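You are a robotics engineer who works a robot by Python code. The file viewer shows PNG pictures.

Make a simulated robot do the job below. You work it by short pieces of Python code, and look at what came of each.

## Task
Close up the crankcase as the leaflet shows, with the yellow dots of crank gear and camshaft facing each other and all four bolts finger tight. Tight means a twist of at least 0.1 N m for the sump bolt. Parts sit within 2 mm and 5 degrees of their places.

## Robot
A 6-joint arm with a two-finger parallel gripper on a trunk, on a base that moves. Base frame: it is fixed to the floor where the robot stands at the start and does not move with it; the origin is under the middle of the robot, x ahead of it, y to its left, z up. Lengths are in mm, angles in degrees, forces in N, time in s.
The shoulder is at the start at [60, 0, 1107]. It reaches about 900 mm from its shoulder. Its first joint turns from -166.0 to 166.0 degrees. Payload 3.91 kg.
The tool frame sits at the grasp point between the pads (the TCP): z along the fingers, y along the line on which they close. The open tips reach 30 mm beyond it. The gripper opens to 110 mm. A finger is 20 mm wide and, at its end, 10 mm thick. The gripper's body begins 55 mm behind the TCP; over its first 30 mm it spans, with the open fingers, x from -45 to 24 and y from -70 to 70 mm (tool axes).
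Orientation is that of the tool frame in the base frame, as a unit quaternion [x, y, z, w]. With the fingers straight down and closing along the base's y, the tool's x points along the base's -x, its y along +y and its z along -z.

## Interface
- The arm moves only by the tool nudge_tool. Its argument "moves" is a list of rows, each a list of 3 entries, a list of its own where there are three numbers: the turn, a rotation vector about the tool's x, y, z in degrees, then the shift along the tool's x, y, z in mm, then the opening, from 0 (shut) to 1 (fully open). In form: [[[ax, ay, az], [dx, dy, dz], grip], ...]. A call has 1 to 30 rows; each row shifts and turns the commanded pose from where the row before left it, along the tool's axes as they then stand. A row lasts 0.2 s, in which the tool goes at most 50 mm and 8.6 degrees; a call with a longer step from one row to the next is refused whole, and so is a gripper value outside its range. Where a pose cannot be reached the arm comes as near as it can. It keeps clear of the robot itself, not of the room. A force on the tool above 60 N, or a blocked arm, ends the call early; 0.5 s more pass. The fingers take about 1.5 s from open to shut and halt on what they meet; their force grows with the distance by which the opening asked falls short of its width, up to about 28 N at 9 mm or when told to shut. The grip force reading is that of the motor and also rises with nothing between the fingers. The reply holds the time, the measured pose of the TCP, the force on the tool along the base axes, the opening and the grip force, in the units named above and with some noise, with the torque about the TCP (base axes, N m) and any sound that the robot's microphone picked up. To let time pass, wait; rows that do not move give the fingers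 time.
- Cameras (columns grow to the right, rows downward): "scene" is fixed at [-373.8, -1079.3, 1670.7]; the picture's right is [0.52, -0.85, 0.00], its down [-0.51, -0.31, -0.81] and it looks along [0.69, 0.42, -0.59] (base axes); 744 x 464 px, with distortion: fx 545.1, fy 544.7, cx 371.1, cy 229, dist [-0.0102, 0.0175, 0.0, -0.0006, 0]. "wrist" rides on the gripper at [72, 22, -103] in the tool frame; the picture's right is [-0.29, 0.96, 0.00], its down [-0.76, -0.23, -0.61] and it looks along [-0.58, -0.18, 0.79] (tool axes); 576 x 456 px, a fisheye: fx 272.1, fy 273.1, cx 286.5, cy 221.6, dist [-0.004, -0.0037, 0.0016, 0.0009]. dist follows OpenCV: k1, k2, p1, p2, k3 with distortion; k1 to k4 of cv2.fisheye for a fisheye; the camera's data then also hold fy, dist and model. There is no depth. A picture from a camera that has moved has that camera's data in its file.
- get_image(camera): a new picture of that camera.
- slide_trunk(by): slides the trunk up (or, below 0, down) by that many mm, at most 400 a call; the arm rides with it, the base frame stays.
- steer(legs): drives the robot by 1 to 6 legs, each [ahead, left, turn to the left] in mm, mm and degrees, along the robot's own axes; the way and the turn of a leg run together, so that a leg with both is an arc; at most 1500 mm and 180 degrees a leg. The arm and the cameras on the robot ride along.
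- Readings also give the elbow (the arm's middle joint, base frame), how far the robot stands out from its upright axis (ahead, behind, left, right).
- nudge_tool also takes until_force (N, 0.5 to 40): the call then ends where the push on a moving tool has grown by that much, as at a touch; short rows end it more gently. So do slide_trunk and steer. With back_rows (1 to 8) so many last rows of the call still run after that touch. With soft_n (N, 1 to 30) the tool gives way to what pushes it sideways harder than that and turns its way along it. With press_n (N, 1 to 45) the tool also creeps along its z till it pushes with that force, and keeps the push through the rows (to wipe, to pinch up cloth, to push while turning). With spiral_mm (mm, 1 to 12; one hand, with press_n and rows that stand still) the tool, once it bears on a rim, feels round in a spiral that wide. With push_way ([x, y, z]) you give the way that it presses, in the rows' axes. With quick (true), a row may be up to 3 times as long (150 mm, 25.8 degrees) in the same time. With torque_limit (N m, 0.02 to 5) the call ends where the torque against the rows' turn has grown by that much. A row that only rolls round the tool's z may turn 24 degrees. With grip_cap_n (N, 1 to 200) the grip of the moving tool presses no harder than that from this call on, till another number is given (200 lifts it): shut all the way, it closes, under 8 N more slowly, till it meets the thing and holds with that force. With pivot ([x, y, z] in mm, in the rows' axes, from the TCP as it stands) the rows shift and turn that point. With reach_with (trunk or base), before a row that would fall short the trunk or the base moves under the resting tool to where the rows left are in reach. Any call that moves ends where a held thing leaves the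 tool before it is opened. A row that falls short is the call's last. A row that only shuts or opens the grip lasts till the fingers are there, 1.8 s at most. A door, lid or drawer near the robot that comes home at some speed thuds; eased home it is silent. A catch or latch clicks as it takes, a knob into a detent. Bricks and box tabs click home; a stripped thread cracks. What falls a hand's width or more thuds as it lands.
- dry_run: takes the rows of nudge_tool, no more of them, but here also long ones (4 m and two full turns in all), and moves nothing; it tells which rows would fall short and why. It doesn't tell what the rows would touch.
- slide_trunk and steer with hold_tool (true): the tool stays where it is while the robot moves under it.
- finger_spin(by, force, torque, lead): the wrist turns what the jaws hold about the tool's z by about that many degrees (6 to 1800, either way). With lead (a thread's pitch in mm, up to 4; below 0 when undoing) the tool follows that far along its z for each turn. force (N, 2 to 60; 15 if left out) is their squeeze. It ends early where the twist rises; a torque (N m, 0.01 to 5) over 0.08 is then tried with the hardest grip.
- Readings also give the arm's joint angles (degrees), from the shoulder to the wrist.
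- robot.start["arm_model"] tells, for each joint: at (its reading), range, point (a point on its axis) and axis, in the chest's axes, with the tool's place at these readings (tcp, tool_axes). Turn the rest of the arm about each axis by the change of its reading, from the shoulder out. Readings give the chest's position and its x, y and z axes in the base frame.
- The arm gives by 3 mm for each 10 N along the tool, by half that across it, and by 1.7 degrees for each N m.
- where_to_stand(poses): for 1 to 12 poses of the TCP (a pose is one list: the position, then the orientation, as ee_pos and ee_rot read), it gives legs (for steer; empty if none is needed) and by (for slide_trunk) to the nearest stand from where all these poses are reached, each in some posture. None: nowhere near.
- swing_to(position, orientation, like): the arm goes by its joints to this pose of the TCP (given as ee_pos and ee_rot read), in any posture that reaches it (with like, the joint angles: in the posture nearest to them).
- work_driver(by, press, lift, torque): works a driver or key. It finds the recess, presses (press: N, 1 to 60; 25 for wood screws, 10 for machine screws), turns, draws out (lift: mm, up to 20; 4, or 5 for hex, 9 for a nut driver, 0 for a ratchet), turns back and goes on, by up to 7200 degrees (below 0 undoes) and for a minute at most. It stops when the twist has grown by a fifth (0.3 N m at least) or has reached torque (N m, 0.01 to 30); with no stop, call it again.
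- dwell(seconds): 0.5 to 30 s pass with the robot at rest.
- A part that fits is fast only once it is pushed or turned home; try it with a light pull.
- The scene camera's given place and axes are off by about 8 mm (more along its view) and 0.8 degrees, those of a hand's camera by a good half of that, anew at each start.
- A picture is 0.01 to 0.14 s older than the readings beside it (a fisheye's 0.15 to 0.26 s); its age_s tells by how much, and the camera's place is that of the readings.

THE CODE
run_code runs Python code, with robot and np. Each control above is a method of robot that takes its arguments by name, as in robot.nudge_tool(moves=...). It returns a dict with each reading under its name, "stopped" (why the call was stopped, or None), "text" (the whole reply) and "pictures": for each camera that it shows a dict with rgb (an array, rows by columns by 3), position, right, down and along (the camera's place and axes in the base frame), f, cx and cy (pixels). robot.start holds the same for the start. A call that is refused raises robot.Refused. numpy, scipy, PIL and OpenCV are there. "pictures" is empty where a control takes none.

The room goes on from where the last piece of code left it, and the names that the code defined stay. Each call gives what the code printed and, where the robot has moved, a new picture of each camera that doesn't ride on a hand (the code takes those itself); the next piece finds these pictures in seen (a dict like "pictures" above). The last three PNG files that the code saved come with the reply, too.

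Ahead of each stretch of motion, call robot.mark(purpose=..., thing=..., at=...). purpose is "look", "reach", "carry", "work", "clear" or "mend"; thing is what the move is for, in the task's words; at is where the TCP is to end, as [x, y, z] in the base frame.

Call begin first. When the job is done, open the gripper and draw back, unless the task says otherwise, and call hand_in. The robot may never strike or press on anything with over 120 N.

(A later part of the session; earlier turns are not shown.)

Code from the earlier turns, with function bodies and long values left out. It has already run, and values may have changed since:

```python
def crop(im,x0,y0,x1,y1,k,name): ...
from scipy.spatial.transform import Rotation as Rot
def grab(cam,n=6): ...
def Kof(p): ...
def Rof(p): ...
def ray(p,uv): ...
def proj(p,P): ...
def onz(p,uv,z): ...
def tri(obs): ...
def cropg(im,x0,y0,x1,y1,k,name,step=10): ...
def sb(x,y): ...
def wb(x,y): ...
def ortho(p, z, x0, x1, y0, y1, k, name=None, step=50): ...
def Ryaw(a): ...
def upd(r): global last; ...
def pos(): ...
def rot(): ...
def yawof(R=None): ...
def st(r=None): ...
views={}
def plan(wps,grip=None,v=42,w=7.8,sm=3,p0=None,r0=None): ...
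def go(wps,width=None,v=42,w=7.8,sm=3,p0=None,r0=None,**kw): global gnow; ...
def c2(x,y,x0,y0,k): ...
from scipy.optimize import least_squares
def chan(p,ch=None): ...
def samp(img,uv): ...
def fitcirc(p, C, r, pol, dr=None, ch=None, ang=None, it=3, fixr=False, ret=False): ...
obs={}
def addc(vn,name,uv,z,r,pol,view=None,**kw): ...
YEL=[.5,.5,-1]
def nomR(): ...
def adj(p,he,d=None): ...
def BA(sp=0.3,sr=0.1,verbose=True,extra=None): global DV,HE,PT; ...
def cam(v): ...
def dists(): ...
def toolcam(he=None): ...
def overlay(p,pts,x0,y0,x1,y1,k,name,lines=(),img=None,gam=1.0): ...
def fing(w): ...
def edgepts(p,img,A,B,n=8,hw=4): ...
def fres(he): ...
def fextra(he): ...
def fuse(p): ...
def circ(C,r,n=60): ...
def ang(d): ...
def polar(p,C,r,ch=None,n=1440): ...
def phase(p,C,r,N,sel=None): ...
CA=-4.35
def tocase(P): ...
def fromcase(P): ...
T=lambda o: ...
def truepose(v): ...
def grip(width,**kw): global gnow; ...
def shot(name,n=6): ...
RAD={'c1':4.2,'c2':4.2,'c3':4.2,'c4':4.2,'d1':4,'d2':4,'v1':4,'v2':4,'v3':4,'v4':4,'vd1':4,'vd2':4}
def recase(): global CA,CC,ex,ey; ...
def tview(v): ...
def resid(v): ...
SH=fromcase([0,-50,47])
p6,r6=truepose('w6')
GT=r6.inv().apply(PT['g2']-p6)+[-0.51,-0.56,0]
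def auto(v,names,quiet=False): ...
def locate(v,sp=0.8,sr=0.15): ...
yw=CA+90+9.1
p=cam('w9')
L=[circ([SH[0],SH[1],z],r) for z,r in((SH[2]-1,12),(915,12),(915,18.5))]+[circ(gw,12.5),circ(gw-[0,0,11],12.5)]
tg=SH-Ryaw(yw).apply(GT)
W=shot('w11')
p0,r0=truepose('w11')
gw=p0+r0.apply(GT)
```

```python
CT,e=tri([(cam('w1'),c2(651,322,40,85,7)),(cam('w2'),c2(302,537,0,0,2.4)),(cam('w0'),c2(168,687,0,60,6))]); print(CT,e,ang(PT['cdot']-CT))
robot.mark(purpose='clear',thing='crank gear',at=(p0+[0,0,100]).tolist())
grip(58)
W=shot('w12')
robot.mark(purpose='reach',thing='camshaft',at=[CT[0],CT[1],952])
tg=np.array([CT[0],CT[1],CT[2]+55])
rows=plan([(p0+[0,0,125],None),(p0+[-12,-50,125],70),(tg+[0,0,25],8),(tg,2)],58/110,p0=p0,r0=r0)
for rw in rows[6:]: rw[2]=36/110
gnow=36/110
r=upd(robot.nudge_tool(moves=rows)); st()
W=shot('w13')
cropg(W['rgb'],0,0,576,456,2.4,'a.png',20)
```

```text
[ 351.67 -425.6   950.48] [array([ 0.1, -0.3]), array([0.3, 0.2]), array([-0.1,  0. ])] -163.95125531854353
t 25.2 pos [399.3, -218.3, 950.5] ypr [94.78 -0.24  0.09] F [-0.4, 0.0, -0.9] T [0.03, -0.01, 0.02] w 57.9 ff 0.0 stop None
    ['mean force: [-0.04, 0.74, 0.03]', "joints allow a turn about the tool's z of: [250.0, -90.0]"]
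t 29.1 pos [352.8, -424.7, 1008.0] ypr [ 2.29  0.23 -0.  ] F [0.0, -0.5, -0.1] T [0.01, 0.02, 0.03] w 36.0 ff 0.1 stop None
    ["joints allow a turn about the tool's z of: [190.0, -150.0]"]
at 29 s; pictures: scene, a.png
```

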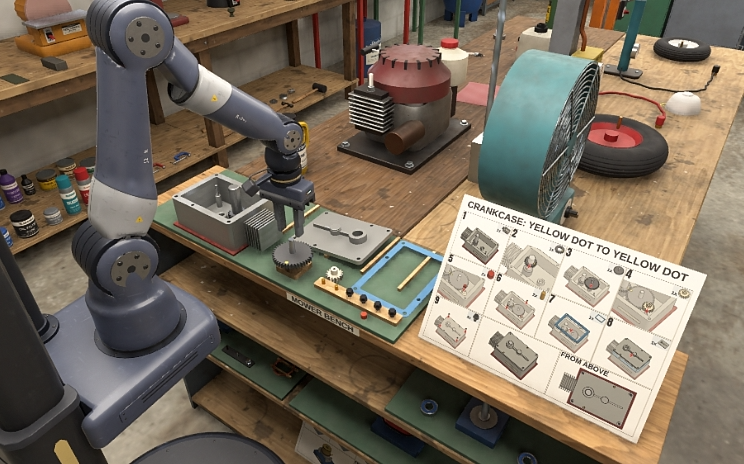

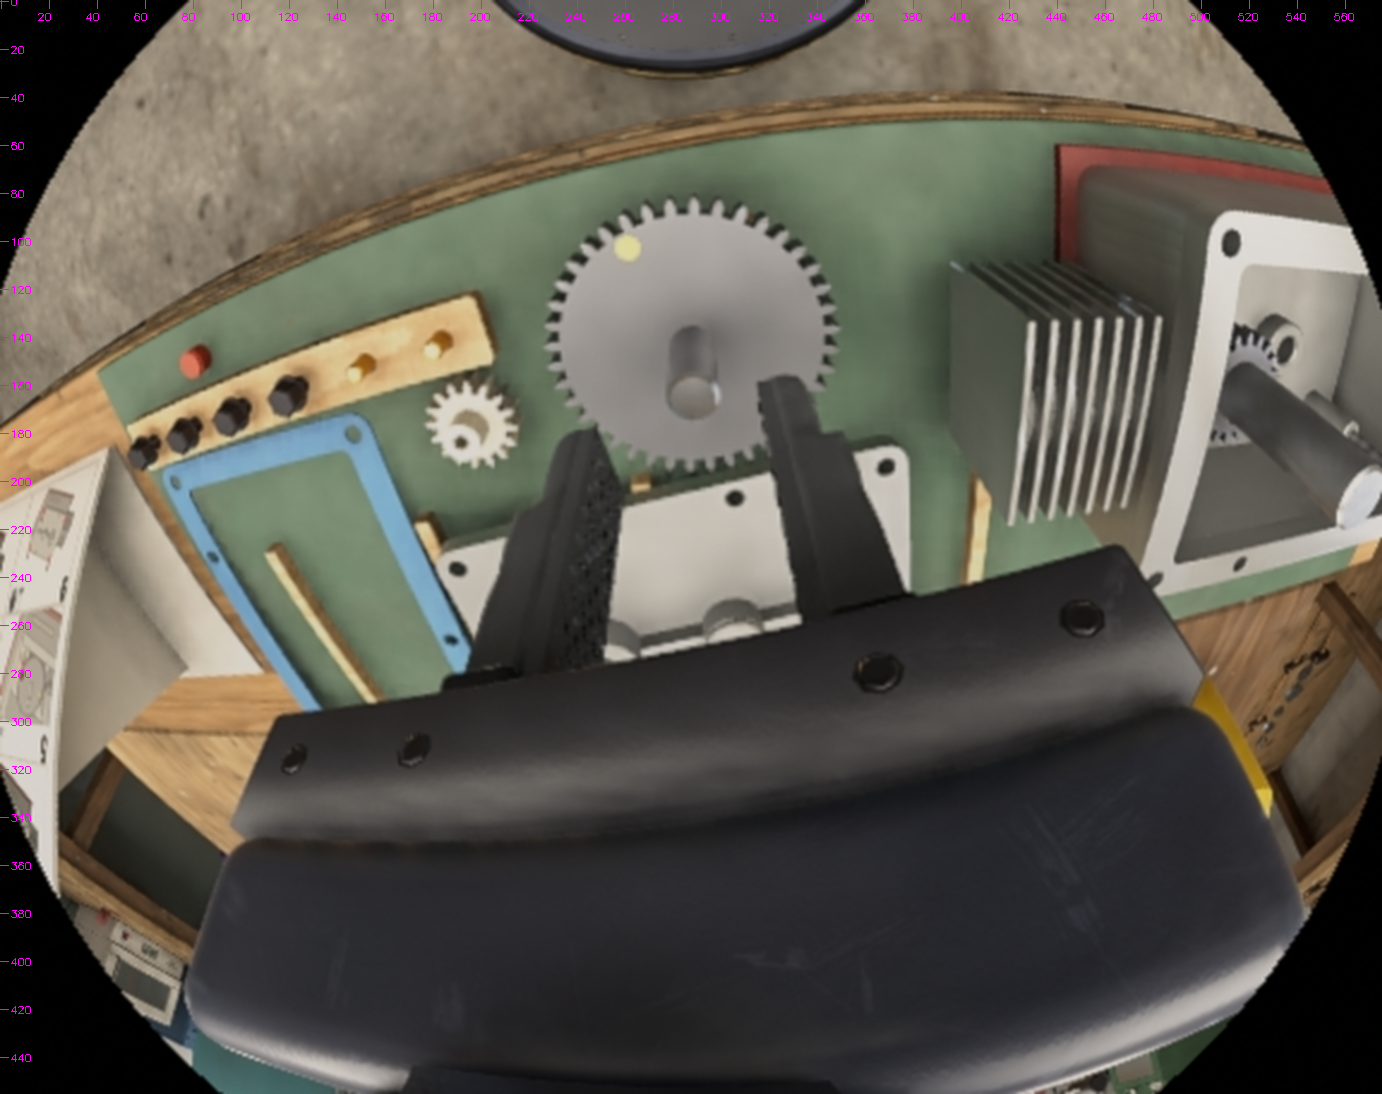

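```python
auto('w13',['c4','d2','v1','vd1','v4'])
p=cam('w13'); a=lambda x,y:c2(x,y,0,0,2.4)
addc('w13','cdot',a(627,247),914.5,4,-1,view=p,ch=YEL)
addc('w13','gov',a(461,443),897,3,1,view=p); addc('w1','gov',c2(539,452,40,85,7),897,3,1,view=cam('w1')); addc('w2','gov',a(354,597),897,3,1,view=cam('w2'))
BLU=[-.5,-.3,1]
for n,q,q1 in [('k1',(353,433),(431,467)),('k4',(176,482),(193,582)),('kd2',(212,557),(252,711)),('kd1',(450,640),(597,808))]:
    addc('w13',n,a(*q),876,4,1,view=p,ch=BLU); addc('w1',n,c2(*q1,40,85,7),876,4,1,view=cam('w1'),ch=BLU)
addc('w2','k1',a(346,623),876,4,1,view=cam('w2'),ch=BLU)
BA(0.8,0.15,extra=fextra); recase(); dists()
cropg(views['w13']['rgb'],215,70,365,210,8,'a.png',10)
cropg(views['w13']['rgb'],30,105,230,230,7,'b.png',10)
```

```text
w13 c4 [-0.12  0.15  0.  ] r 4.32 e 0.07
w13 d2 [ 0.07 -0.29  0.  ] r 3.75 e 0.11
w13 v1 [ 0.1  -0.08  0.  ] r 3.94 e 0.14
w13 vd1 [-0.18 -0.02  0.  ] r 3.80 e 0.08
w13 v4 [0.29 0.45 0.  ] r 4.25 e 0.18
w13 cdot [ 316.86 -435.03  914.5 ] r 3.86 e 0.08 duv [0.34 0.51]
w13 gov [ 371.87 -520.78  897.  ] r 2.42 e 0.16 duv [ 0.06 -0.08]
w1 gov [ 374.05 -519.99  897.  ] r 2.46 e 0.06 duv [0.04 0.17]
w2 gov [ 374.31 -518.02  897.  ] r 2.47 e 0.14 duv [0.13 0.12]
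w13 k1 [ 361.79 -580.02  876.  ] r 4.11 e 0.09 duv [0.13 0.47]
w1 k1 [ 364.15 -579.1   876.  ] r 3.79 e 0.12 duv [0.14 0.35]
w13 k4 [ 350.44 -707.2   876.  ] r 4.00 e 0.14 duv [-0.1   0.29]
w1 k4 [ 353.11 -707.4   876.  ] r 3.91 e 0.18 duv [0.24 0.39]
w13 kd2 [ 400.18 -717.04  876.  ] r 3.72 e 0.18 duv [0.54 0.01]
w1 kd2 [ 402.47 -716.81  876.  ] r 3.89 e 0.40 duv [-0.   -0.23]
w13 kd1 [ 489.2 -594.4  876. ] r 3.48 e 0.07 duv [0.47 0.01]
w1 kd1 [ 489.85 -594.34  876.  ] r 3.34 e 0.27 duv [0.05 0.2 ]
w2 k1 [ 365.9  -576.32  876.  ] r 3.95 e 0.16 duv [-0.44  0.08]
HE [ 0.02 -0.49  3.95 -0.21  0.12 -0.04] sd [0.22 0.22 0.25 0.07 0.08 0.07] cost 134.49171426532368 dof 194
w0 [ 0.78  0.72 -0.02  0.03 -0.02 -0.04] rms 0.06
w1 [-0.6  -1.2  -0.64  0.16  0.03 -0.1 ] rms 0.1
w10 [ 0.72 -0.75  1.57 -0.02 -0.03 -0.07] rms 0.03
w11 [-0.03 -1.42  0.2   0.01  0.01 -0.11] rms 0.04
w13 [-0.24  0.27 -1.1  -0.    0.02  0.03] rms 0.04
w2 [ 0.27  0.67 -1.17 -0.02 -0.06  0.01] rms 0.08
w3 [-1.3   2.23  1.12 -0.14  0.06  0.46] rms 0.14
w4b [-0.19  0.12  0.05 -0.13 -0.01  0.06] rms 0.03
w5 [ 0.34  1.33 -0.09  0.05 -0.08 -0.11] rms 0.03
w6 [ 0.09  0.5   0.84 -0.11  0.11 -0.06] rms 0.03
w8 [ 0.47 -1.19  0.13 -0.09  0.02 -0.04] rms 0.03
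w9 [-0.31 -1.29 -0.89 -0.16 -0.02 -0.17] rms 0.06
c1 [345.63 -68.27 953.84] [0.4  0.41 0.42]
c2 [474.77 -78.29 953.86] [0.41 0.37 0.42]
c3 [ 460.64 -267.47  953.83] [0.26 0.26 0.4 ]
c4 [ 331.44 -257.7   953.84] [0.3  0.31 0.41]
cdot [ 317.66 -433.89  915.45] [0.45 0.5  0.65]
d1 [ 338.83 -132.97  953.86] [0.36 0.38 0.42]
d2 [ 466.39 -217.98  953.82] [0.27 0.25 0.41]
g1 [ 551.81 -291.36  880.85] [0.36 0.38 0.64]
g2 [ 524.28 -232.68  880.85] [0.34 0.32 0.63]
gdot [ 562.44 -303.72  881.26] [0.38 0.41 0.64]
gdot2 [ 535.33 -244.82  881.26] [0.35 0.35 0.64]
gov [ 374.37 -520.85  894.  ] [0.54 0.68 0.77]
k1 [ 365.23 -582.41  870.43] [0.63 0.93 0.97]
k4 [ 354.29 -712.96  869.42] [0.94 3.02 2.36]
kd1 [ 489.9  -591.82  876.43] [0.88 1.03 1.11]
kd2 [ 403.67 -718.86  872.4 ] [1.02 2.33 1.79]
key [ 412.53 -218.91  929.46] [0.31 0.27 0.49]
shaft [ 399.34 -218.04 1000.35] [0.28 0.32 0.76]
v1 [ 435.73 -360.55  880.18] [0.34 0.36 0.54]
v2 [ 565.17 -363.7   880.33] [0.41 0.46 0.62]
v3 [ 559.82 -553.    896.31] [0.96 1.71 1.55]
v4 [ 431.27 -550.33  895.75] [0.63 0.82 0.86]
vb [ 496.85 -505.    910.04] [0.72 1.39 1.37]
vd1 [ 432.05 -425.27  885.81] [0.41 0.45 0.59]
case [ 403.14 -167.99  953.83] -4.334574987378356
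c1 c2 129.52 -4.44
c4 c3 129.57 -4.32
c1 c4 189.96 -94.29
c2 c3 189.7 -94.27
v1 v2 129.48 -1.39
v4 v3 128.57 -1.19
v1 v4 190.47 -91.35
v2 v3 190.05 -91.62
at 29 s; pictures: a.png, b.png
```

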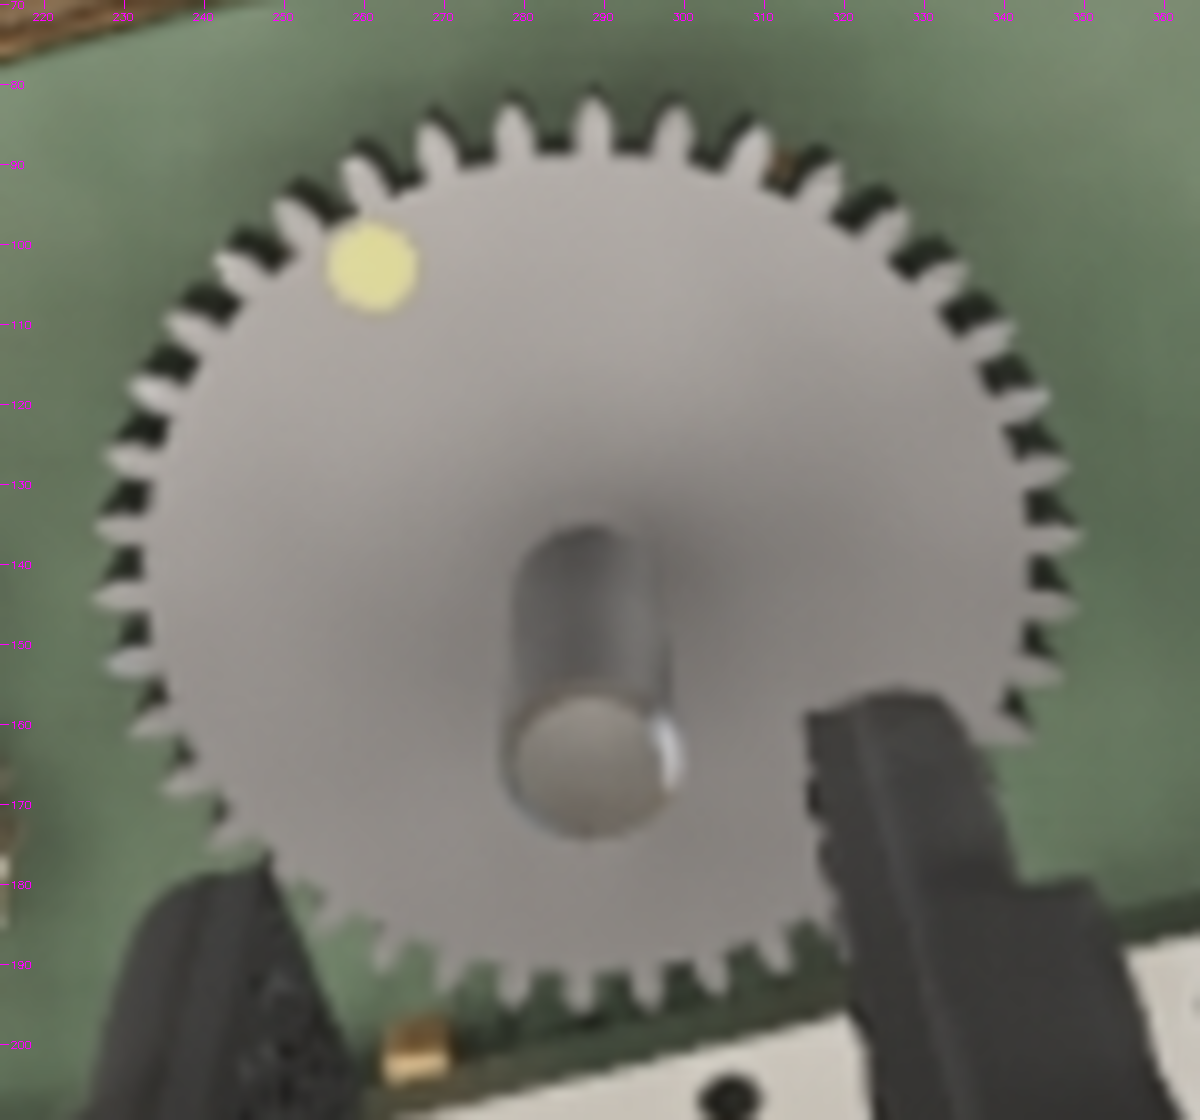

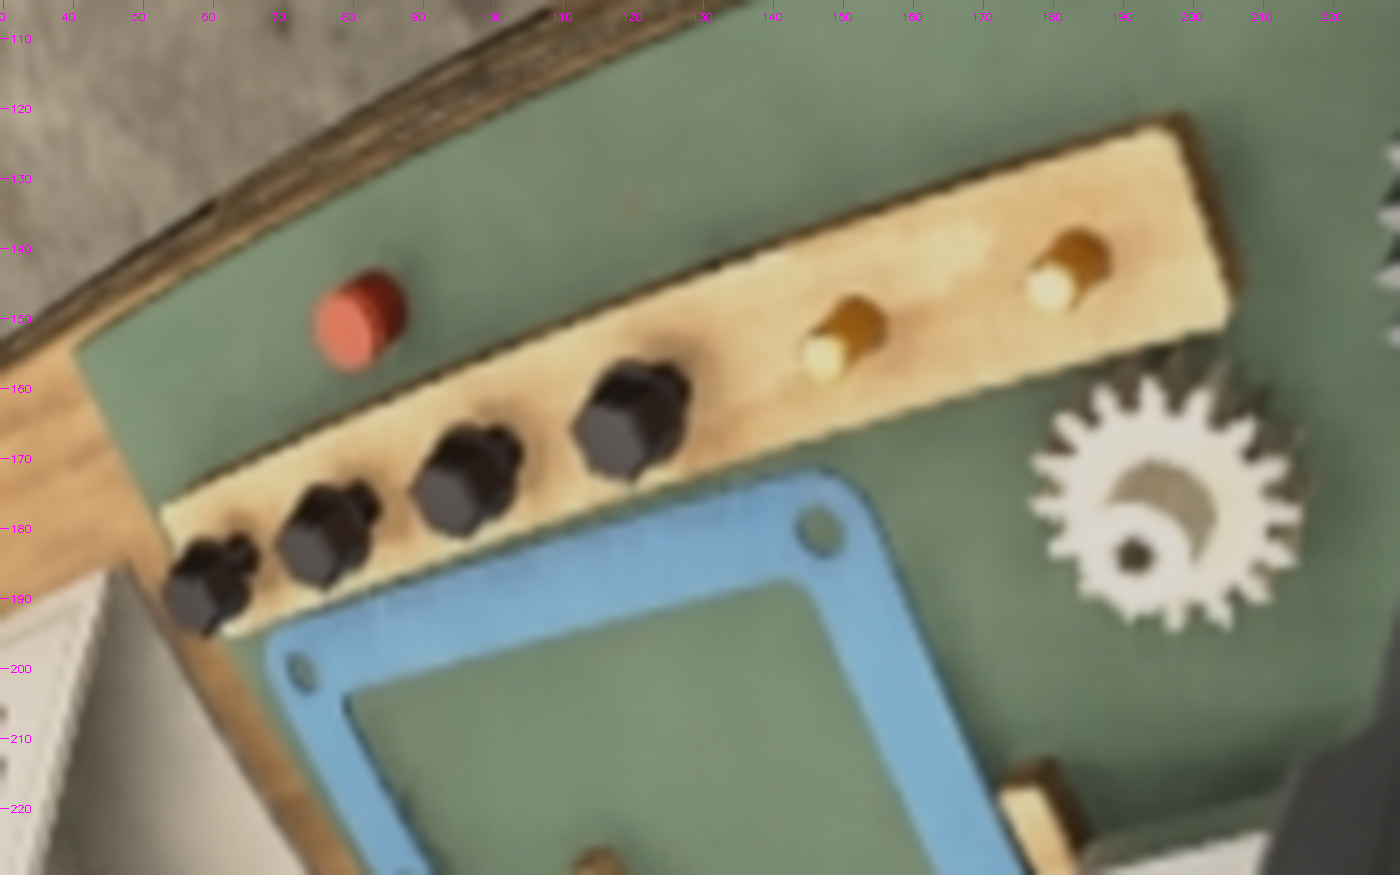

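```python
def subcam(p,C,R):
    # camera expressed in a part frame (origin C, rotation R)
    q=dict(p); q['position']=R.inv().apply(p['position']-C); q['right'],q['down'],q['along']=(R.inv().as_matrix()@Rof(p)).T; return q
def gearfit(p,C,R,N,rp,teeth,ch=None,fix=(2,),rroot=None,its=4):
    # teeth at (k+.5)*360/N in the part frame
    img=chan(p,ch); C=np.array(C,float); pit=2*np.pi/N
    for it in range(its):
        q=subcam(p,C,R); O=[];O2=[]
        for k in teeth:
            a0=(k+.5)*pit; da=(np.arange(32)+.5)/32*pit-pit/2
            v=np.mean([samp(img,proj(q,np.c_[r*np.cos(a0+da),r*np.sin(a0+da),0*da])) for r in(rp-.5,rp,rp+.5)],0)
            pk=v[10:22].max(); j=10+v[10:22].argmax(); e=[]
            for sg in(-1,1):
                seg=v[j::sg] ; ds=da[j::sg]; g=-np.gradient(seg); jj=g.argmax(); ww=np.clip(g-0.5*g[jj],0,None); e.append(((ds*ww).sum()/max(ww.sum(),1e-9),g[jj]))
            if min(e[0][1],e[1][1])>1.5:
                a1=a0+(e[0][0]+e[1][0])/2; O.append((a0,proj(q,[rp*np.cos(a1),rp*np.sin(a1),0])))
            if rroot:
                a1=k*pit; rr=np.linspace(rroot-1.6,rroot+1.6,33); v=samp(img,proj(q,np.c_[rr*np.cos(a1),rr*np.sin(a1),0*rr])); g=-np.gradient(v); ww=np.clip(g-.5*g.max(),0,None)
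                if g.max()>1: r1=(rr*ww).sum()/ww.sum(); O2.append(proj(q,[r1*np.cos(a1),r1*np.sin(a1),0]))
        A=np.array([o[0] for o in O]); U=np.array([o[1] for o in O])
        def f(x):
            qq=subcam(p,C+R.apply(x[:3]),R*Rot.from_rotvec(x[3:6],degrees=True)); P=onz(qq,U,0)
            res=[-P[:,0]*np.sin(A)+P[:,1]*np.cos(A),100*x[list(fix)]]
            if rroot: P=onz(qq,np.array(O2),0); res.append(np.hypot(P[:,0],P[:,1])-rroot-x[6])
            return np.concatenate(res)
        s=least_squares(f,np.zeros(7),loss='soft_l1',f_scale=0.1); x=s.x
        C=C+R.apply(x[:3]); R=R*Rot.from_rotvec(x[3:6],degrees=True)
    print('gearfit',C,R.as_euler('ZYX',degrees=True),'axis',np.degrees(R.apply([0,0,1])[:2]),'n',len(O),'rms %.3f'%np.std(s.fun),'root',(rroot or 0)+x[6])
    return C,R
p=cam('w13')
C=onz(p,c2(588,583,215,70,8),915); print(C)
Rz=lambda a:Rot.from_euler('z',a,degrees=True)
R=Rz(ang(PT['cdot']-C))
KC,KR=gearfit(p,C,R,40,43.2,range(40),rroot=41.3)
KC0,KR0=gearfit(p,C,R,40,43.2,range(40),rroot=41.3,fix=(2,3,4))
print('dot',KR.inv().apply(PT['cdot']-KC))
CT,e=tri([(cam('w1'),c2(651,322,40,85,7)),(cam('w2'),c2(302,537,0,0,2.4)),(p,c2(591,765,215,70,8))]); print(CT,e)
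overlay(p,[KC+KR.apply([46.2*np.cos((k+.5)*np.pi/20),46.2*np.sin((k+.5)*np.pi/20),0]) for k in range(40)],215,70,365,210,8,'a.png',[circ(KC,7),circ(KC,41.3),circ(CT,6),circ(CT-[0,0,1],7)]);
```

```text
[ 351.93 -423.22  915.  ]
gearfit [ 352.82 -423.53  915.  ] [-163.45   -0.23   -0.23] axis [ 0.29 -0.15] n 36 rms 0.128 root 41.487320695988146
gearfit [ 352.81 -423.52  915.  ] [-163.47   -0.     -0.  ] axis [ 0. -0.] n 36 rms 0.132 root 41.44901187395905
dot [36.66 -0.08  0.3 ]
[ 352.42 -423.3   952.53] [array([0.2, 0. ]), array([-0. ,  0.4]), array([ 0. , -0.6])]
at 29 s; pictures: a.png
```

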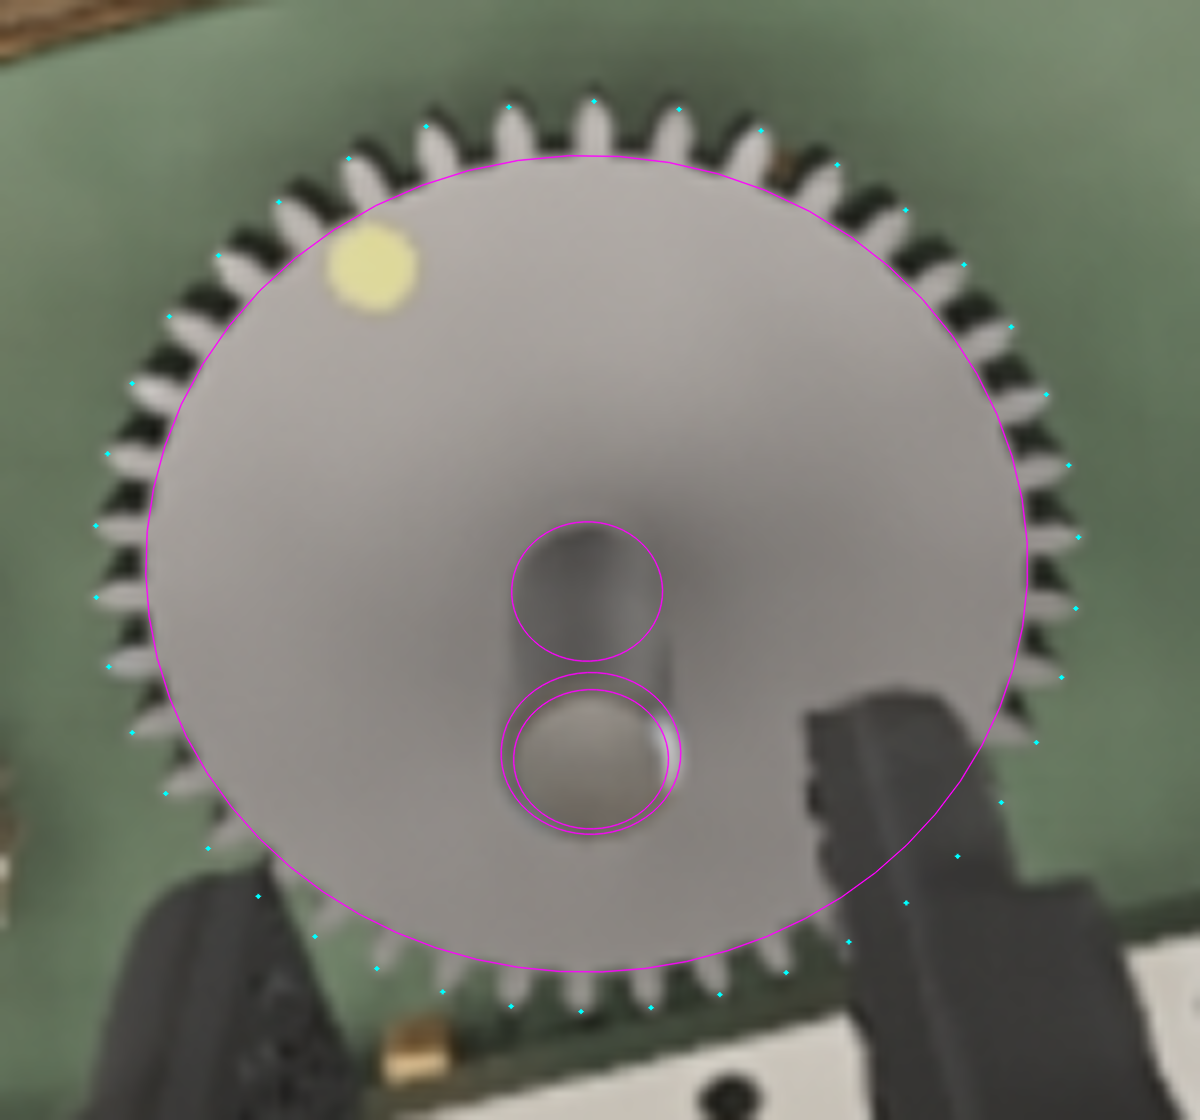

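```python
FC=np.array([0,-0.5,0])
p0,r0=truepose('w13'); yw=-9
tg=KC0+[0,0,36]-Ryaw(yw).apply(FC)
robot.mark(purpose='reach',thing='camshaft',at=tg.tolist())
go([(tg+[0,0,25],yw),(tg,yw)],30,v=20,p0=p0,r0=r0); print(tg)
W=shot('w14'); auto('w14',['c4','v1','v4']); print(DV['w14']); p=cam('w14')
d=fitcirc(p,PT['cdot'],4,-1,ch=YEL); print(d)
p0,r0=truepose('w14'); print(p0,yawof(r0))
if np.linalg.norm(d[0]-PT['cdot'])<2 and abs(d[1]-3.9)<0.4 and d[2]<0.2:
    obs[('w14','cdot')]=proj(p,d[0])
    grip(0); W=shot('w15')
cropg(W['rgb'],0,0,576,456,2.4,'a.png',20)
```

```text
t 30.5 pos [353.8, -423.2, 952.2] ypr [-9.06  0.   -0.  ] F [1.4, 0.6, -0.2] T [0.02, 0.0, -0.01] w 29.6 ff 0.1 stop None
    ["joints allow a turn about the tool's z of: [180.0, -160.0]"]
[ 352.89 -423.03  951.  ]
w14 c4 [0.11 0.   0.  ] r 3.81 e 0.65
w14 v1 [-0.53 -0.66  0.  ] r 4.06 e 0.17
w14 v4 [0.12 0.02 0.  ] r 2.61 e 0.34
[-1.09  0.87  0.33  0.04 -0.41  0.05]
(array([ 317.29, -434.2 ,  915.45]), np.float64(3.645983099635864), np.float64(0.04214843112803532))
[ 352.79 -423.06  952.98] [-8.98 -0.38 -0.02]
t 31.2 pos [353.9, -422.7, 951.8] ypr [-9.06  0.01 -0.11] F [1.0, -0.7, 0.2] T [-0.05, -0.05, 0.01] w 13.7 ff 28.0 stop None
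    ['mean force: [0.19, -0.7, 0.29]', "joints allow a turn about the tool's z of: [180.0, -160.0]"]
at 31 s; pictures: scene, a.png
```

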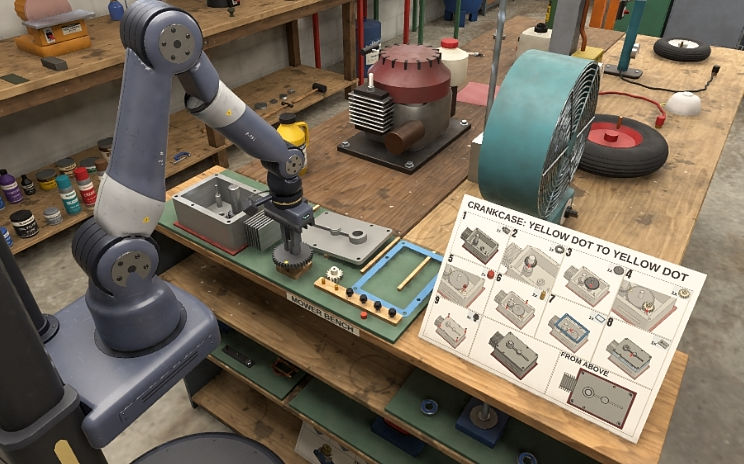

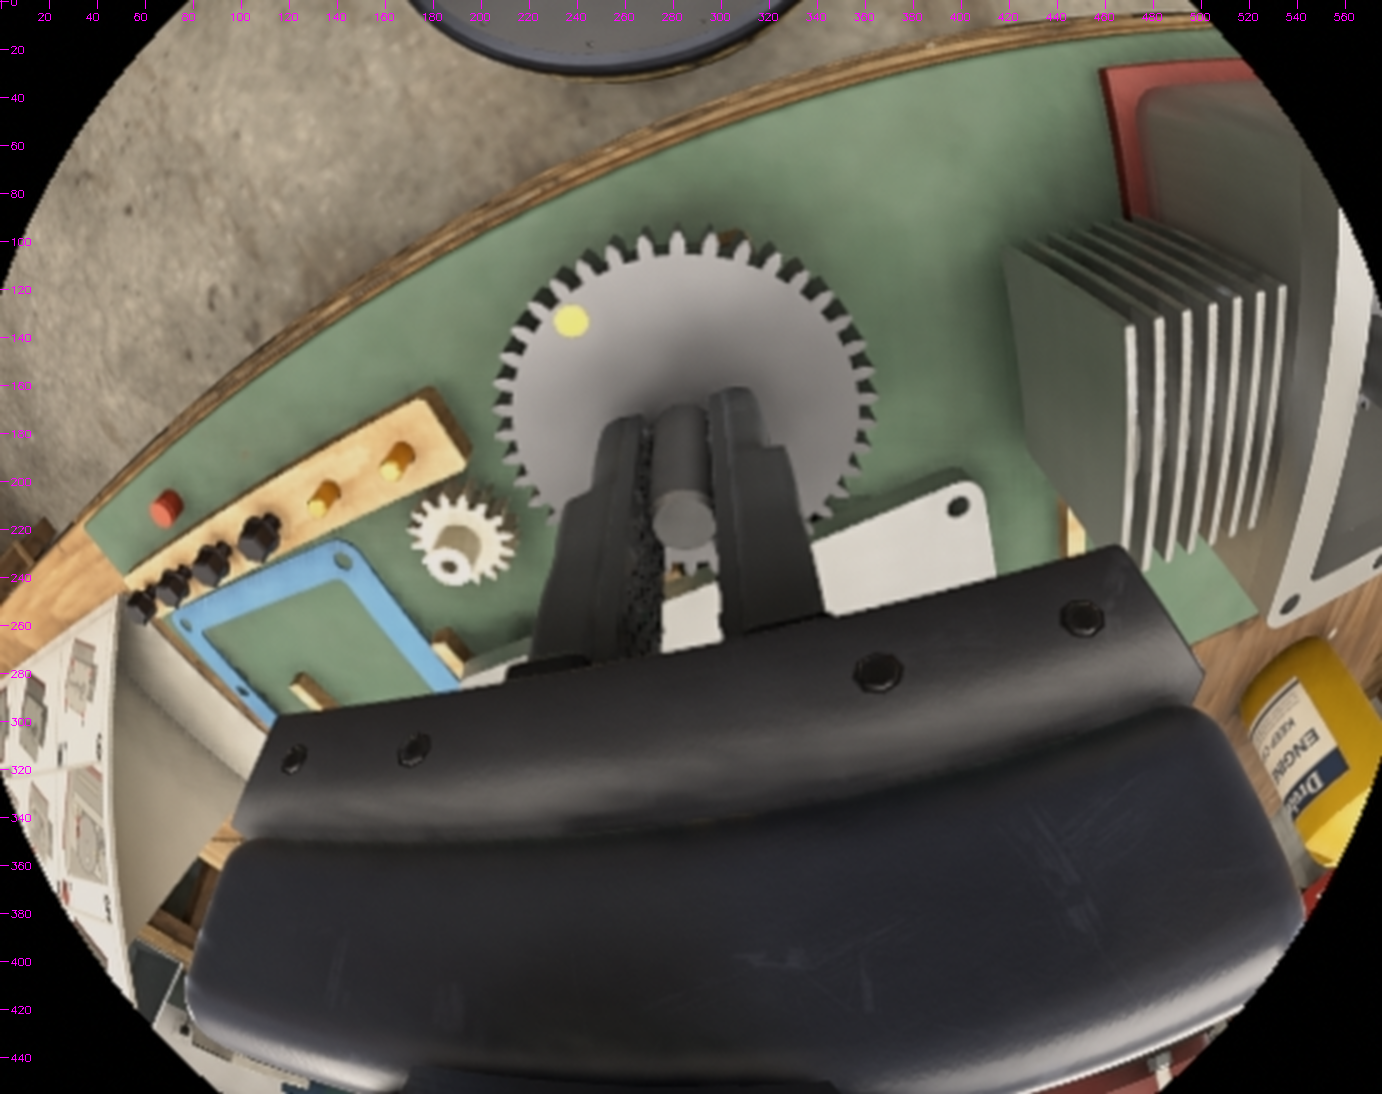

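```python
del obs[('w14','c4')],obs[('w14','v4')]
CH={'k1':BLU,'k2':BLU,'k3':BLU,'k4':BLU,'kd1':BLU,'kd2':BLU}; RAD['gov']=2.5
def auto(v,names,quiet=False):
    for it in range(2):
        p=cam(v)
        for n in names:
            C,rr,e=fitcirc(p,PT[n],RAD.get(n,4),1,dr=3.5 if it==0 else 2,ch=CH.get(n))
            good=abs(rr-RAD.get(n,4))<0.6 and e<0.35
            if good: obs[(v,n)]=proj(p,C)
            else: obs.pop((v,n),None)
            if it and not(quiet and good): print(v,n,C-PT[n],'r %.2f e %.2f'%(rr,e),'' if good else 'REJECTED')
        locate(v)
DV.pop('w14'); auto('w14',['c3','v1','gov','k1','k4']); print(DV['w14'])
p0,r0=truepose('w14'); print(p0,yawof(r0))
kc=r0.inv().apply(KC0-p0); kr=r0.inv()*KR0
tt=list(range(-15,10))
KT,KTR=gearfit(tview('w14'),kc,kr,40,43.2,tt,rroot=41.3)
KT,KTR=gearfit(tview('w15'),kc,kr,40,43.2,tt,rroot=41.3)
BRG=fromcase([0,16.4,0])
Rt=Rz(CA-90)*KTR.inv(); yw=yawof(Rt)[0]; print(yawof(Rt))
tg=BRG+[0,0,62]-Ryaw(yw).apply(KT); print(tg)
robot.mark(purpose='carry',thing='camshaft',at=[BRG[0],BRG[1],964])
go([(p0+[0,0,110],None),(p0+[8,40,170],0),([tg[0],tg[1],1122],yw),(tg,yw)],v=36,p0=p0,r0=r0)
W=shot('w16')
cropg(W['rgb'],0,0,576,456,2.4,'a.png',20)
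S=grab('scene'); cropg(S['rgb'],170,130,290,230,8,'b.png',10)
```

```text
w14 c3 [ 0.   -0.08  0.  ] r 4.31 e 0.14 
w14 v1 [-0.04 -0.01  0.  ] r 4.07 e 0.17 
w14 gov [0.17 0.07 0.  ] r 2.78 e 0.13 
w14 k1 [-0.05  0.07  0.  ] r 4.29 e 0.10 
w14 k4 [ 0.   -0.12  0.  ] r 4.20 e 0.18 
[-0.85  1.62  1.59 -0.05 -0.05 -0.06]
[ 353.04 -422.31  954.24] [-9.1  -0.02 -0.1 ]
gearfit [ 0.06 -1.19 39.24] [-25.71  -0.04 179.65] axis [-0.12 -0.34] n 24 rms 0.128 root 41.434880211149675
gearfit [-1.36 -0.83 39.24] [-25.83  -0.11 179.92] axis [ 0.07 -0.12] n 25 rms 0.075 root 42.35172952174095
[59.84 -0.07 -0.12]
[ 402.98 -152.39 1055.07]
t 35.0 pos [405.2, -152.3, 1051.6] ypr [59.75 -0.11 -0.2 ] F [0.4, 0.9, -3.8] T [0.02, -0.01, -0.02] w 13.7 ff 27.8 stop None
    ["joints allow a turn about the tool's z of: [200.0, -130.0]"]
at 35 s; pictures: scene, a.png, b.png
```

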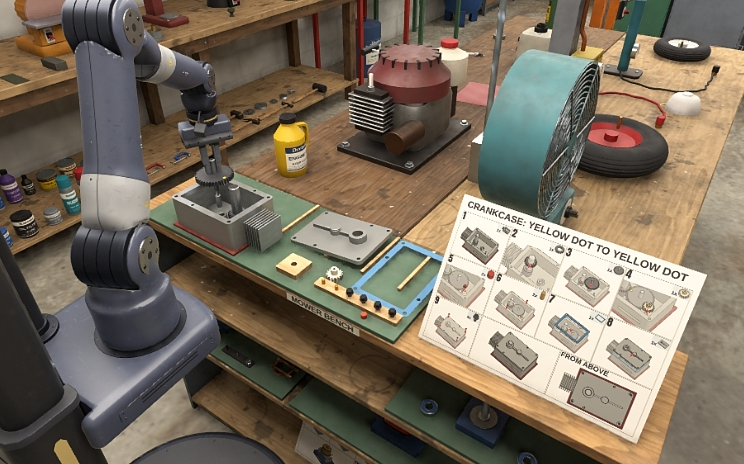

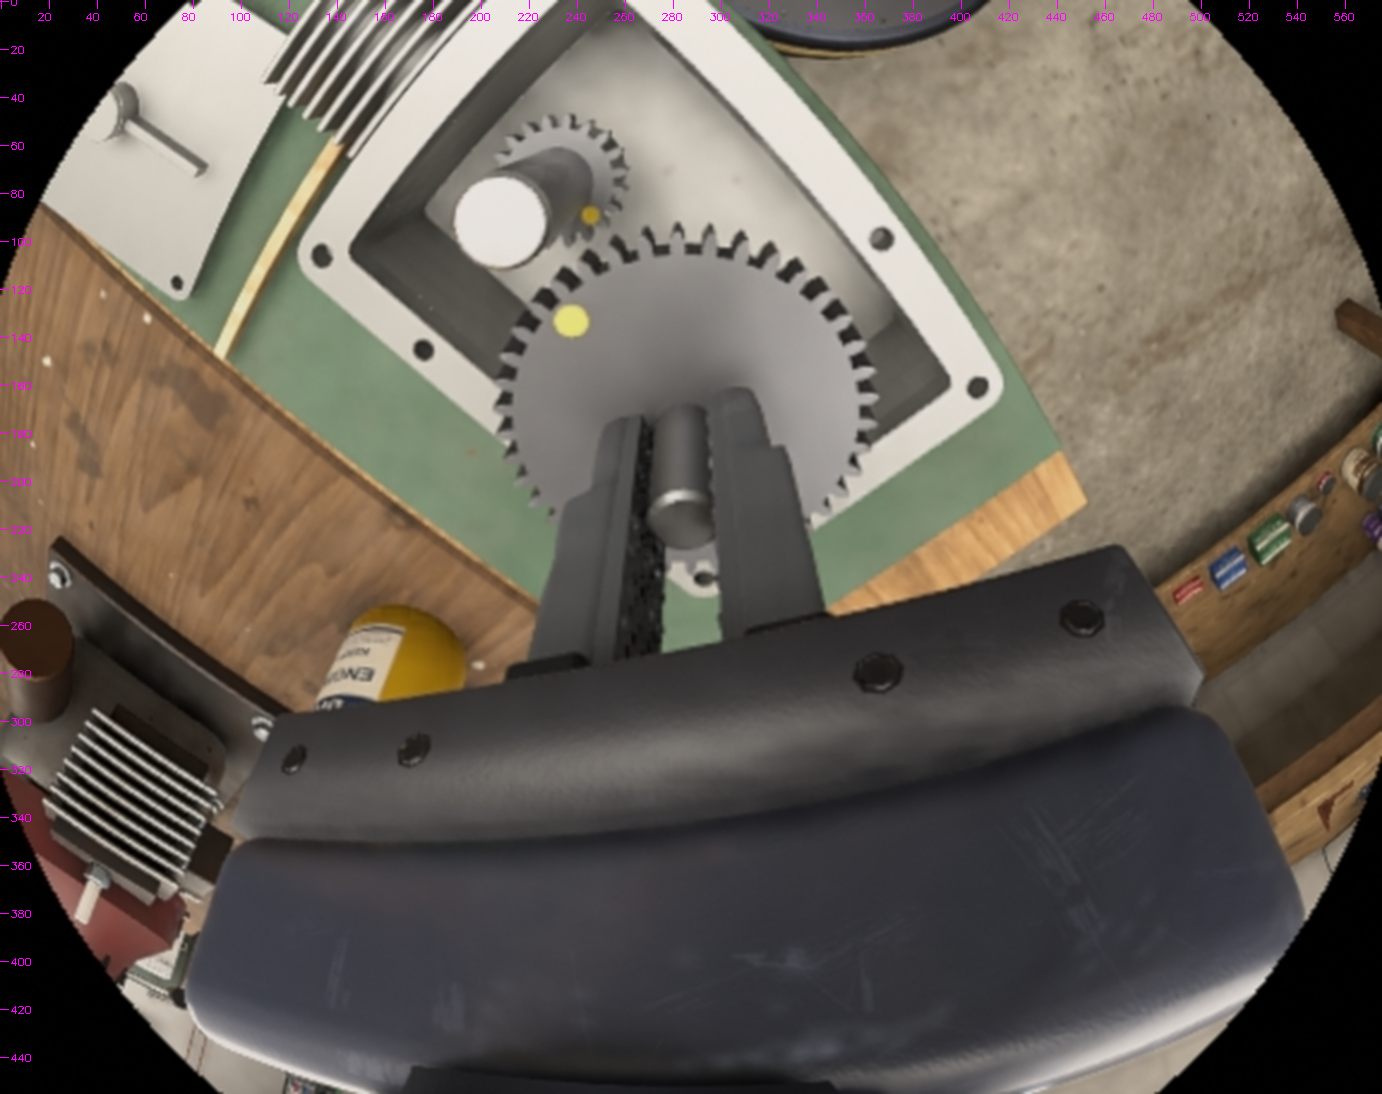

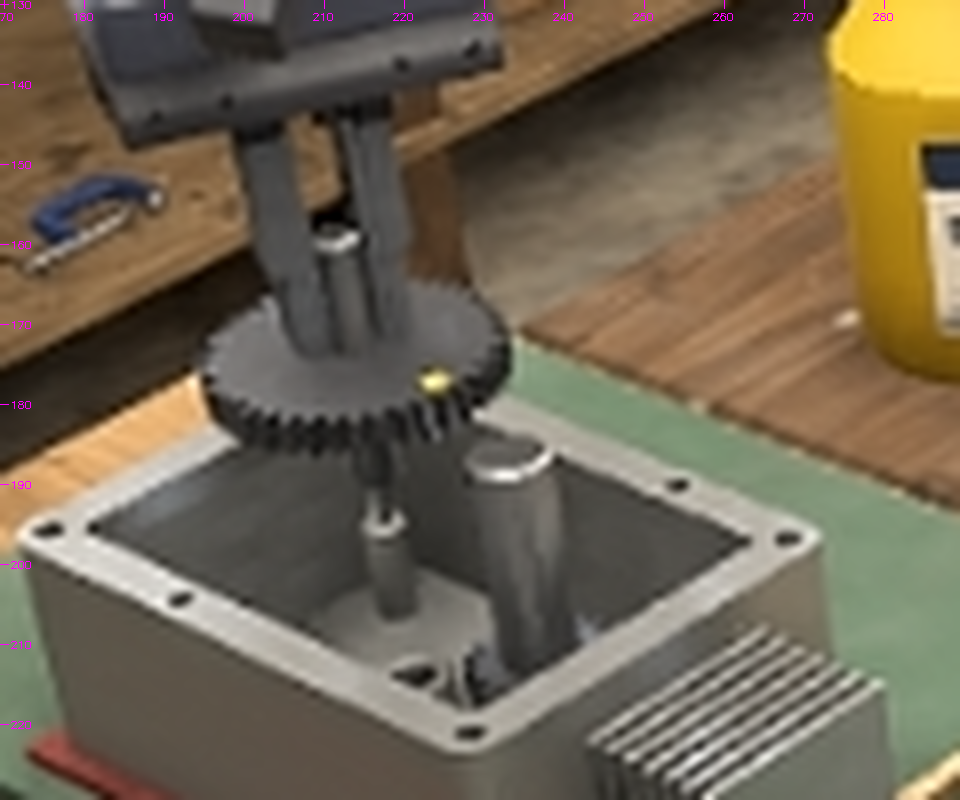

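```python
auto('w15',['c3','v1','gov','k1','k4'],True); print(DV['w15'],truepose('w15')[0],truepose('w14')[0])
W=shot('w17')
for v in('w16','w17'):
    auto(v,['c3','d2','d1','c1','v2'],True); print(v,DV[v],truepose(v)[0],yawof(truepose(v)[1]),views[v]['raw'][0],views[v]['age_s'])
    gearfit(tview(v),KT,KTR,40,43.2,tt,rroot=42.3)
auto('w12',['c3','c4','d2'],True); print(DV['w12'],truepose('w12')[0],truepose('w11')[0])
auto('w7',['c3','d2'],True); print(DV['w7'],truepose('w7')[0],truepose('w6')[0])
```

```text
[-0.15 -0.26 -0.84  0.02 -0.03 -0.03] [ 353.25 -422.78  951.38] [ 353.04 -422.31  954.24]
w16 [-0.62 -0.62  1.07  0.08  0.01 -0.12] [ 404.32 -153.23 1052.75] [59.58 -0.09 -0.2 ] [ 349.1 -203.6 1154.6] 0.188
gearfit [-1.43 -0.8  39.24] [ -25.89   -0.23 -179.98] axis [ 0.22 -0.08] n 25 rms 0.151 root 42.34779023471745
w17 [-0.63 -0.62  1.06  0.08  0.   -0.12] [ 404.31 -153.22 1052.74] [59.58 -0.1  -0.21] [ 349.1 -203.6 1154.6] 0.188
gearfit [-1.43 -0.8  39.24] [ -25.89   -0.24 -179.97] axis [ 0.23 -0.08] n 25 rms 0.154 root 42.34647469909382
[ 0.88 -1.08 -0.96  0.    0.03 -0.13] [ 399.62 -219.17  949.04] [ 399.23 -218.21  949.76]
[-0.17  0.29 -0.66 -0.01 -0.03 -0.1 ] [ 524.09 -232.79  902.69] [ 524.29 -232.87  903.36]
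at 35 s; pictures: none, as the robot has not moved
```

```python
def go(wps,width=None,v=42,w=7.8,sm=3,p0=None,r0=None,settle=2,gfrom=0,**kw):
    global gnow
    rows=plan(wps,None if width is None else width/110,v,w,sm,p0,r0)
    for rw in rows[:gfrom]: rw[2]=float(gnow)
    gnow=rows[-1][2]
    rows+=[[[0,0,0],[0,0,0],gnow]]*settle
    if len(rows)>30: print('split',len(rows))
    for i in range(0,len(rows),30):
        r=upd(robot.nudge_tool(moves=rows[i:i+30],**kw))
        if r['stopped']: break
    st(r); return r
B0=fromcase([0,16.4,-60.4])
for v,r,pol in(('w2',7.8,1),('w3',7.2,1),('w13',7.2,1),('w0',7.2,1),('w2',12.5,-1),('w1',12.5,-1)):
    c,rr,e=fitcirc(cam(v),B0,r,pol,dr=1.5); print(v,tocase(c),rr,e)
p=cam('w17'); d=fitcirc(p,fromcase([0,-33.5,-26.5]),3,-1,ch=YEL); print('crank dot',tocase(d[0]),d[1:])
c,rr,e=fitcirc(p,fromcase([0,-50,47]),11,-1); print('shaft',tocase(c),rr,e)
KT,KTR=gearfit(tview('w17'),np.array([0.1,-0.3,36.3]),KTR,40,43.2,tt,rroot=41.4)
p0,r0=truepose('w17'); print('cam in case',tocase(p0+r0.apply(KT)))
Rt=Rz(CA-90)*KTR.inv(); yw=yawof(Rt)[0]; print(yawof(Rt))
```

```text
w2 [  0.18  15.8  -60.4 ] 8.151130936985343 0.17390521773873482
w3 [ -0.06  16.43 -60.4 ] 7.073921428907878 0.48879169421175905
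w13 [  0.11  16.51 -60.4 ] 6.7386061548124605 0.3156940119037048
w0 [  0.03  15.82 -60.4 ] 7.485213404673684 0.09183521072201863
w2 [  0.09  15.97 -60.4 ] 12.658410100763914 0.12241677681929843
w1 [ -0.1   16.02 -60.4 ] 12.330072883627215 0.17126636802099798
crank dot [  0.35 -33.56 -26.5 ] (np.float64(2.7937395311606914), np.float64(0.03702016920992594))
shaft [ -0.06 -49.83  47.  ] 11.103006185867484 0.09864654160804294
gearfit [ 0.03 -0.33 36.3 ] [ -25.9    -0.35 -179.8 ] axis [0.4  0.03] n 25 rms 0.195 root 41.47120188148373
cam in case [ 0.41 14.51 62.61]
[59.76  0.22 -0.34]
at 35 s; pictures: none, as the robot has not moved
```

```python
KT=np.array([0.1,-0.33,36.3]); BRG=fromcase([0,16.0,0]); yw=59.5
tg=BRG-Ryaw(yw).apply(KT)
go([(tg+[0,0,40],yw),(tg+[0,0,-7],yw)],v=18,p0=p0,r0=r0)
W=shot('w18'); auto('w18',['c3','d2','d1','c1'],True); print(DV['w18'])
p0,r0=truepose('w18'); print(p0,yawof(r0),'cam in case',tocase(p0+r0.apply(KT)),'tip',tocase(p0+r0.apply(KT+[0,0,45])))
cropg(W['rgb'],0,0,576,456,2.4,'a.png',20)
```

```text
t 36.7 pos [403.2, -149.8, 982.9] ypr [59.75 -0.2   0.11] F [-0.7, -0.5, -5.1] T [0.01, 0.01, 0.01] w 13.7 ff 27.9 stop None
    ['mean force: [0.1, 0.35, -5.64]', "joints allow a turn about the tool's z of: [200.0, -130.0]"]
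[ 0.3  -2.09  0.22  0.04  0.1  -0.2 ]
[ 403.38 -152.53  982.33] [59.58 -0.1   0.16] cam in case [-0.62 15.31 -7.8 ] tip [ -0.55  15.44 -52.8 ]
at 37 s; pictures: scene, a.png
```

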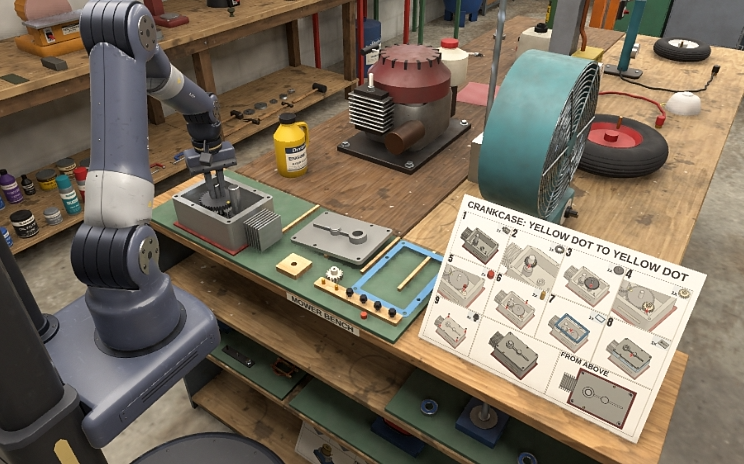

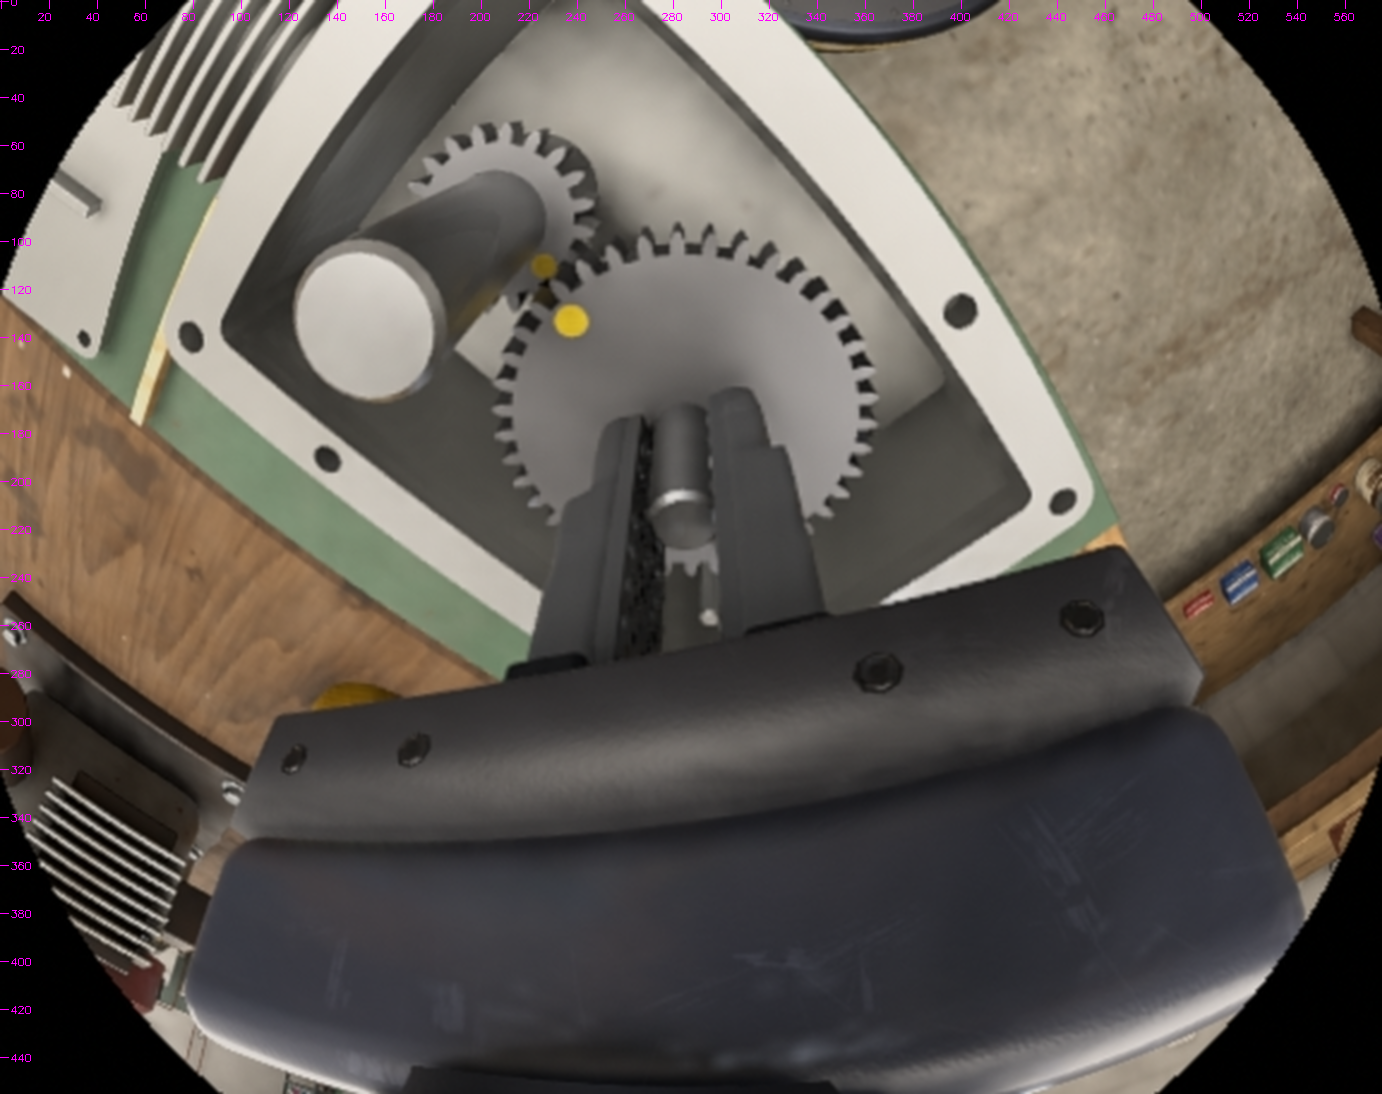

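```python
yw=59.35
go([(tg+[0,0.1,-10.5],yw),(tg+[0,0.1,-31],yw)],v=2.5,sm=1,p0=p0,r0=r0,until_force=9)
W=shot('w19'); auto('w19',['c3','d2','d1','c1'],True); print(DV['w19'])
p0,r0=truepose('w19'); print(p0,yawof(r0),'cam in case',tocase(p0+r0.apply(KT)))
cropg(W['rgb'],130,40,410,260,5,'a.png',20)
```

```text
t 39.4 pos [404.0, -149.5, 963.5] ypr [59.75 -0.2   0.11] F [0.5, -1.2, -3.4] T [-0.05, 0.02, -0.02] w 13.7 ff 28.0 stop stopped in row 11: the force on the tool changed by as much as was asked; the commanded pose now lies on the row's line, as far along as the tool got
    ["joints allow a turn about the tool's z of: [200.0, -130.0]", "stopped in row 11: the force on the tool changed by as much as was asked; the commanded pose now lies on the row's line, as far along as the tool got"]
[ 0.07 -1.03 -0.07  0.08  0.1  -0.12]
[ 404.44 -151.03  963.6 ] [59.6  -0.07  0.14] cam in case [  0.31  16.86 -26.53]
at 39 s; pictures: scene, a.png
```

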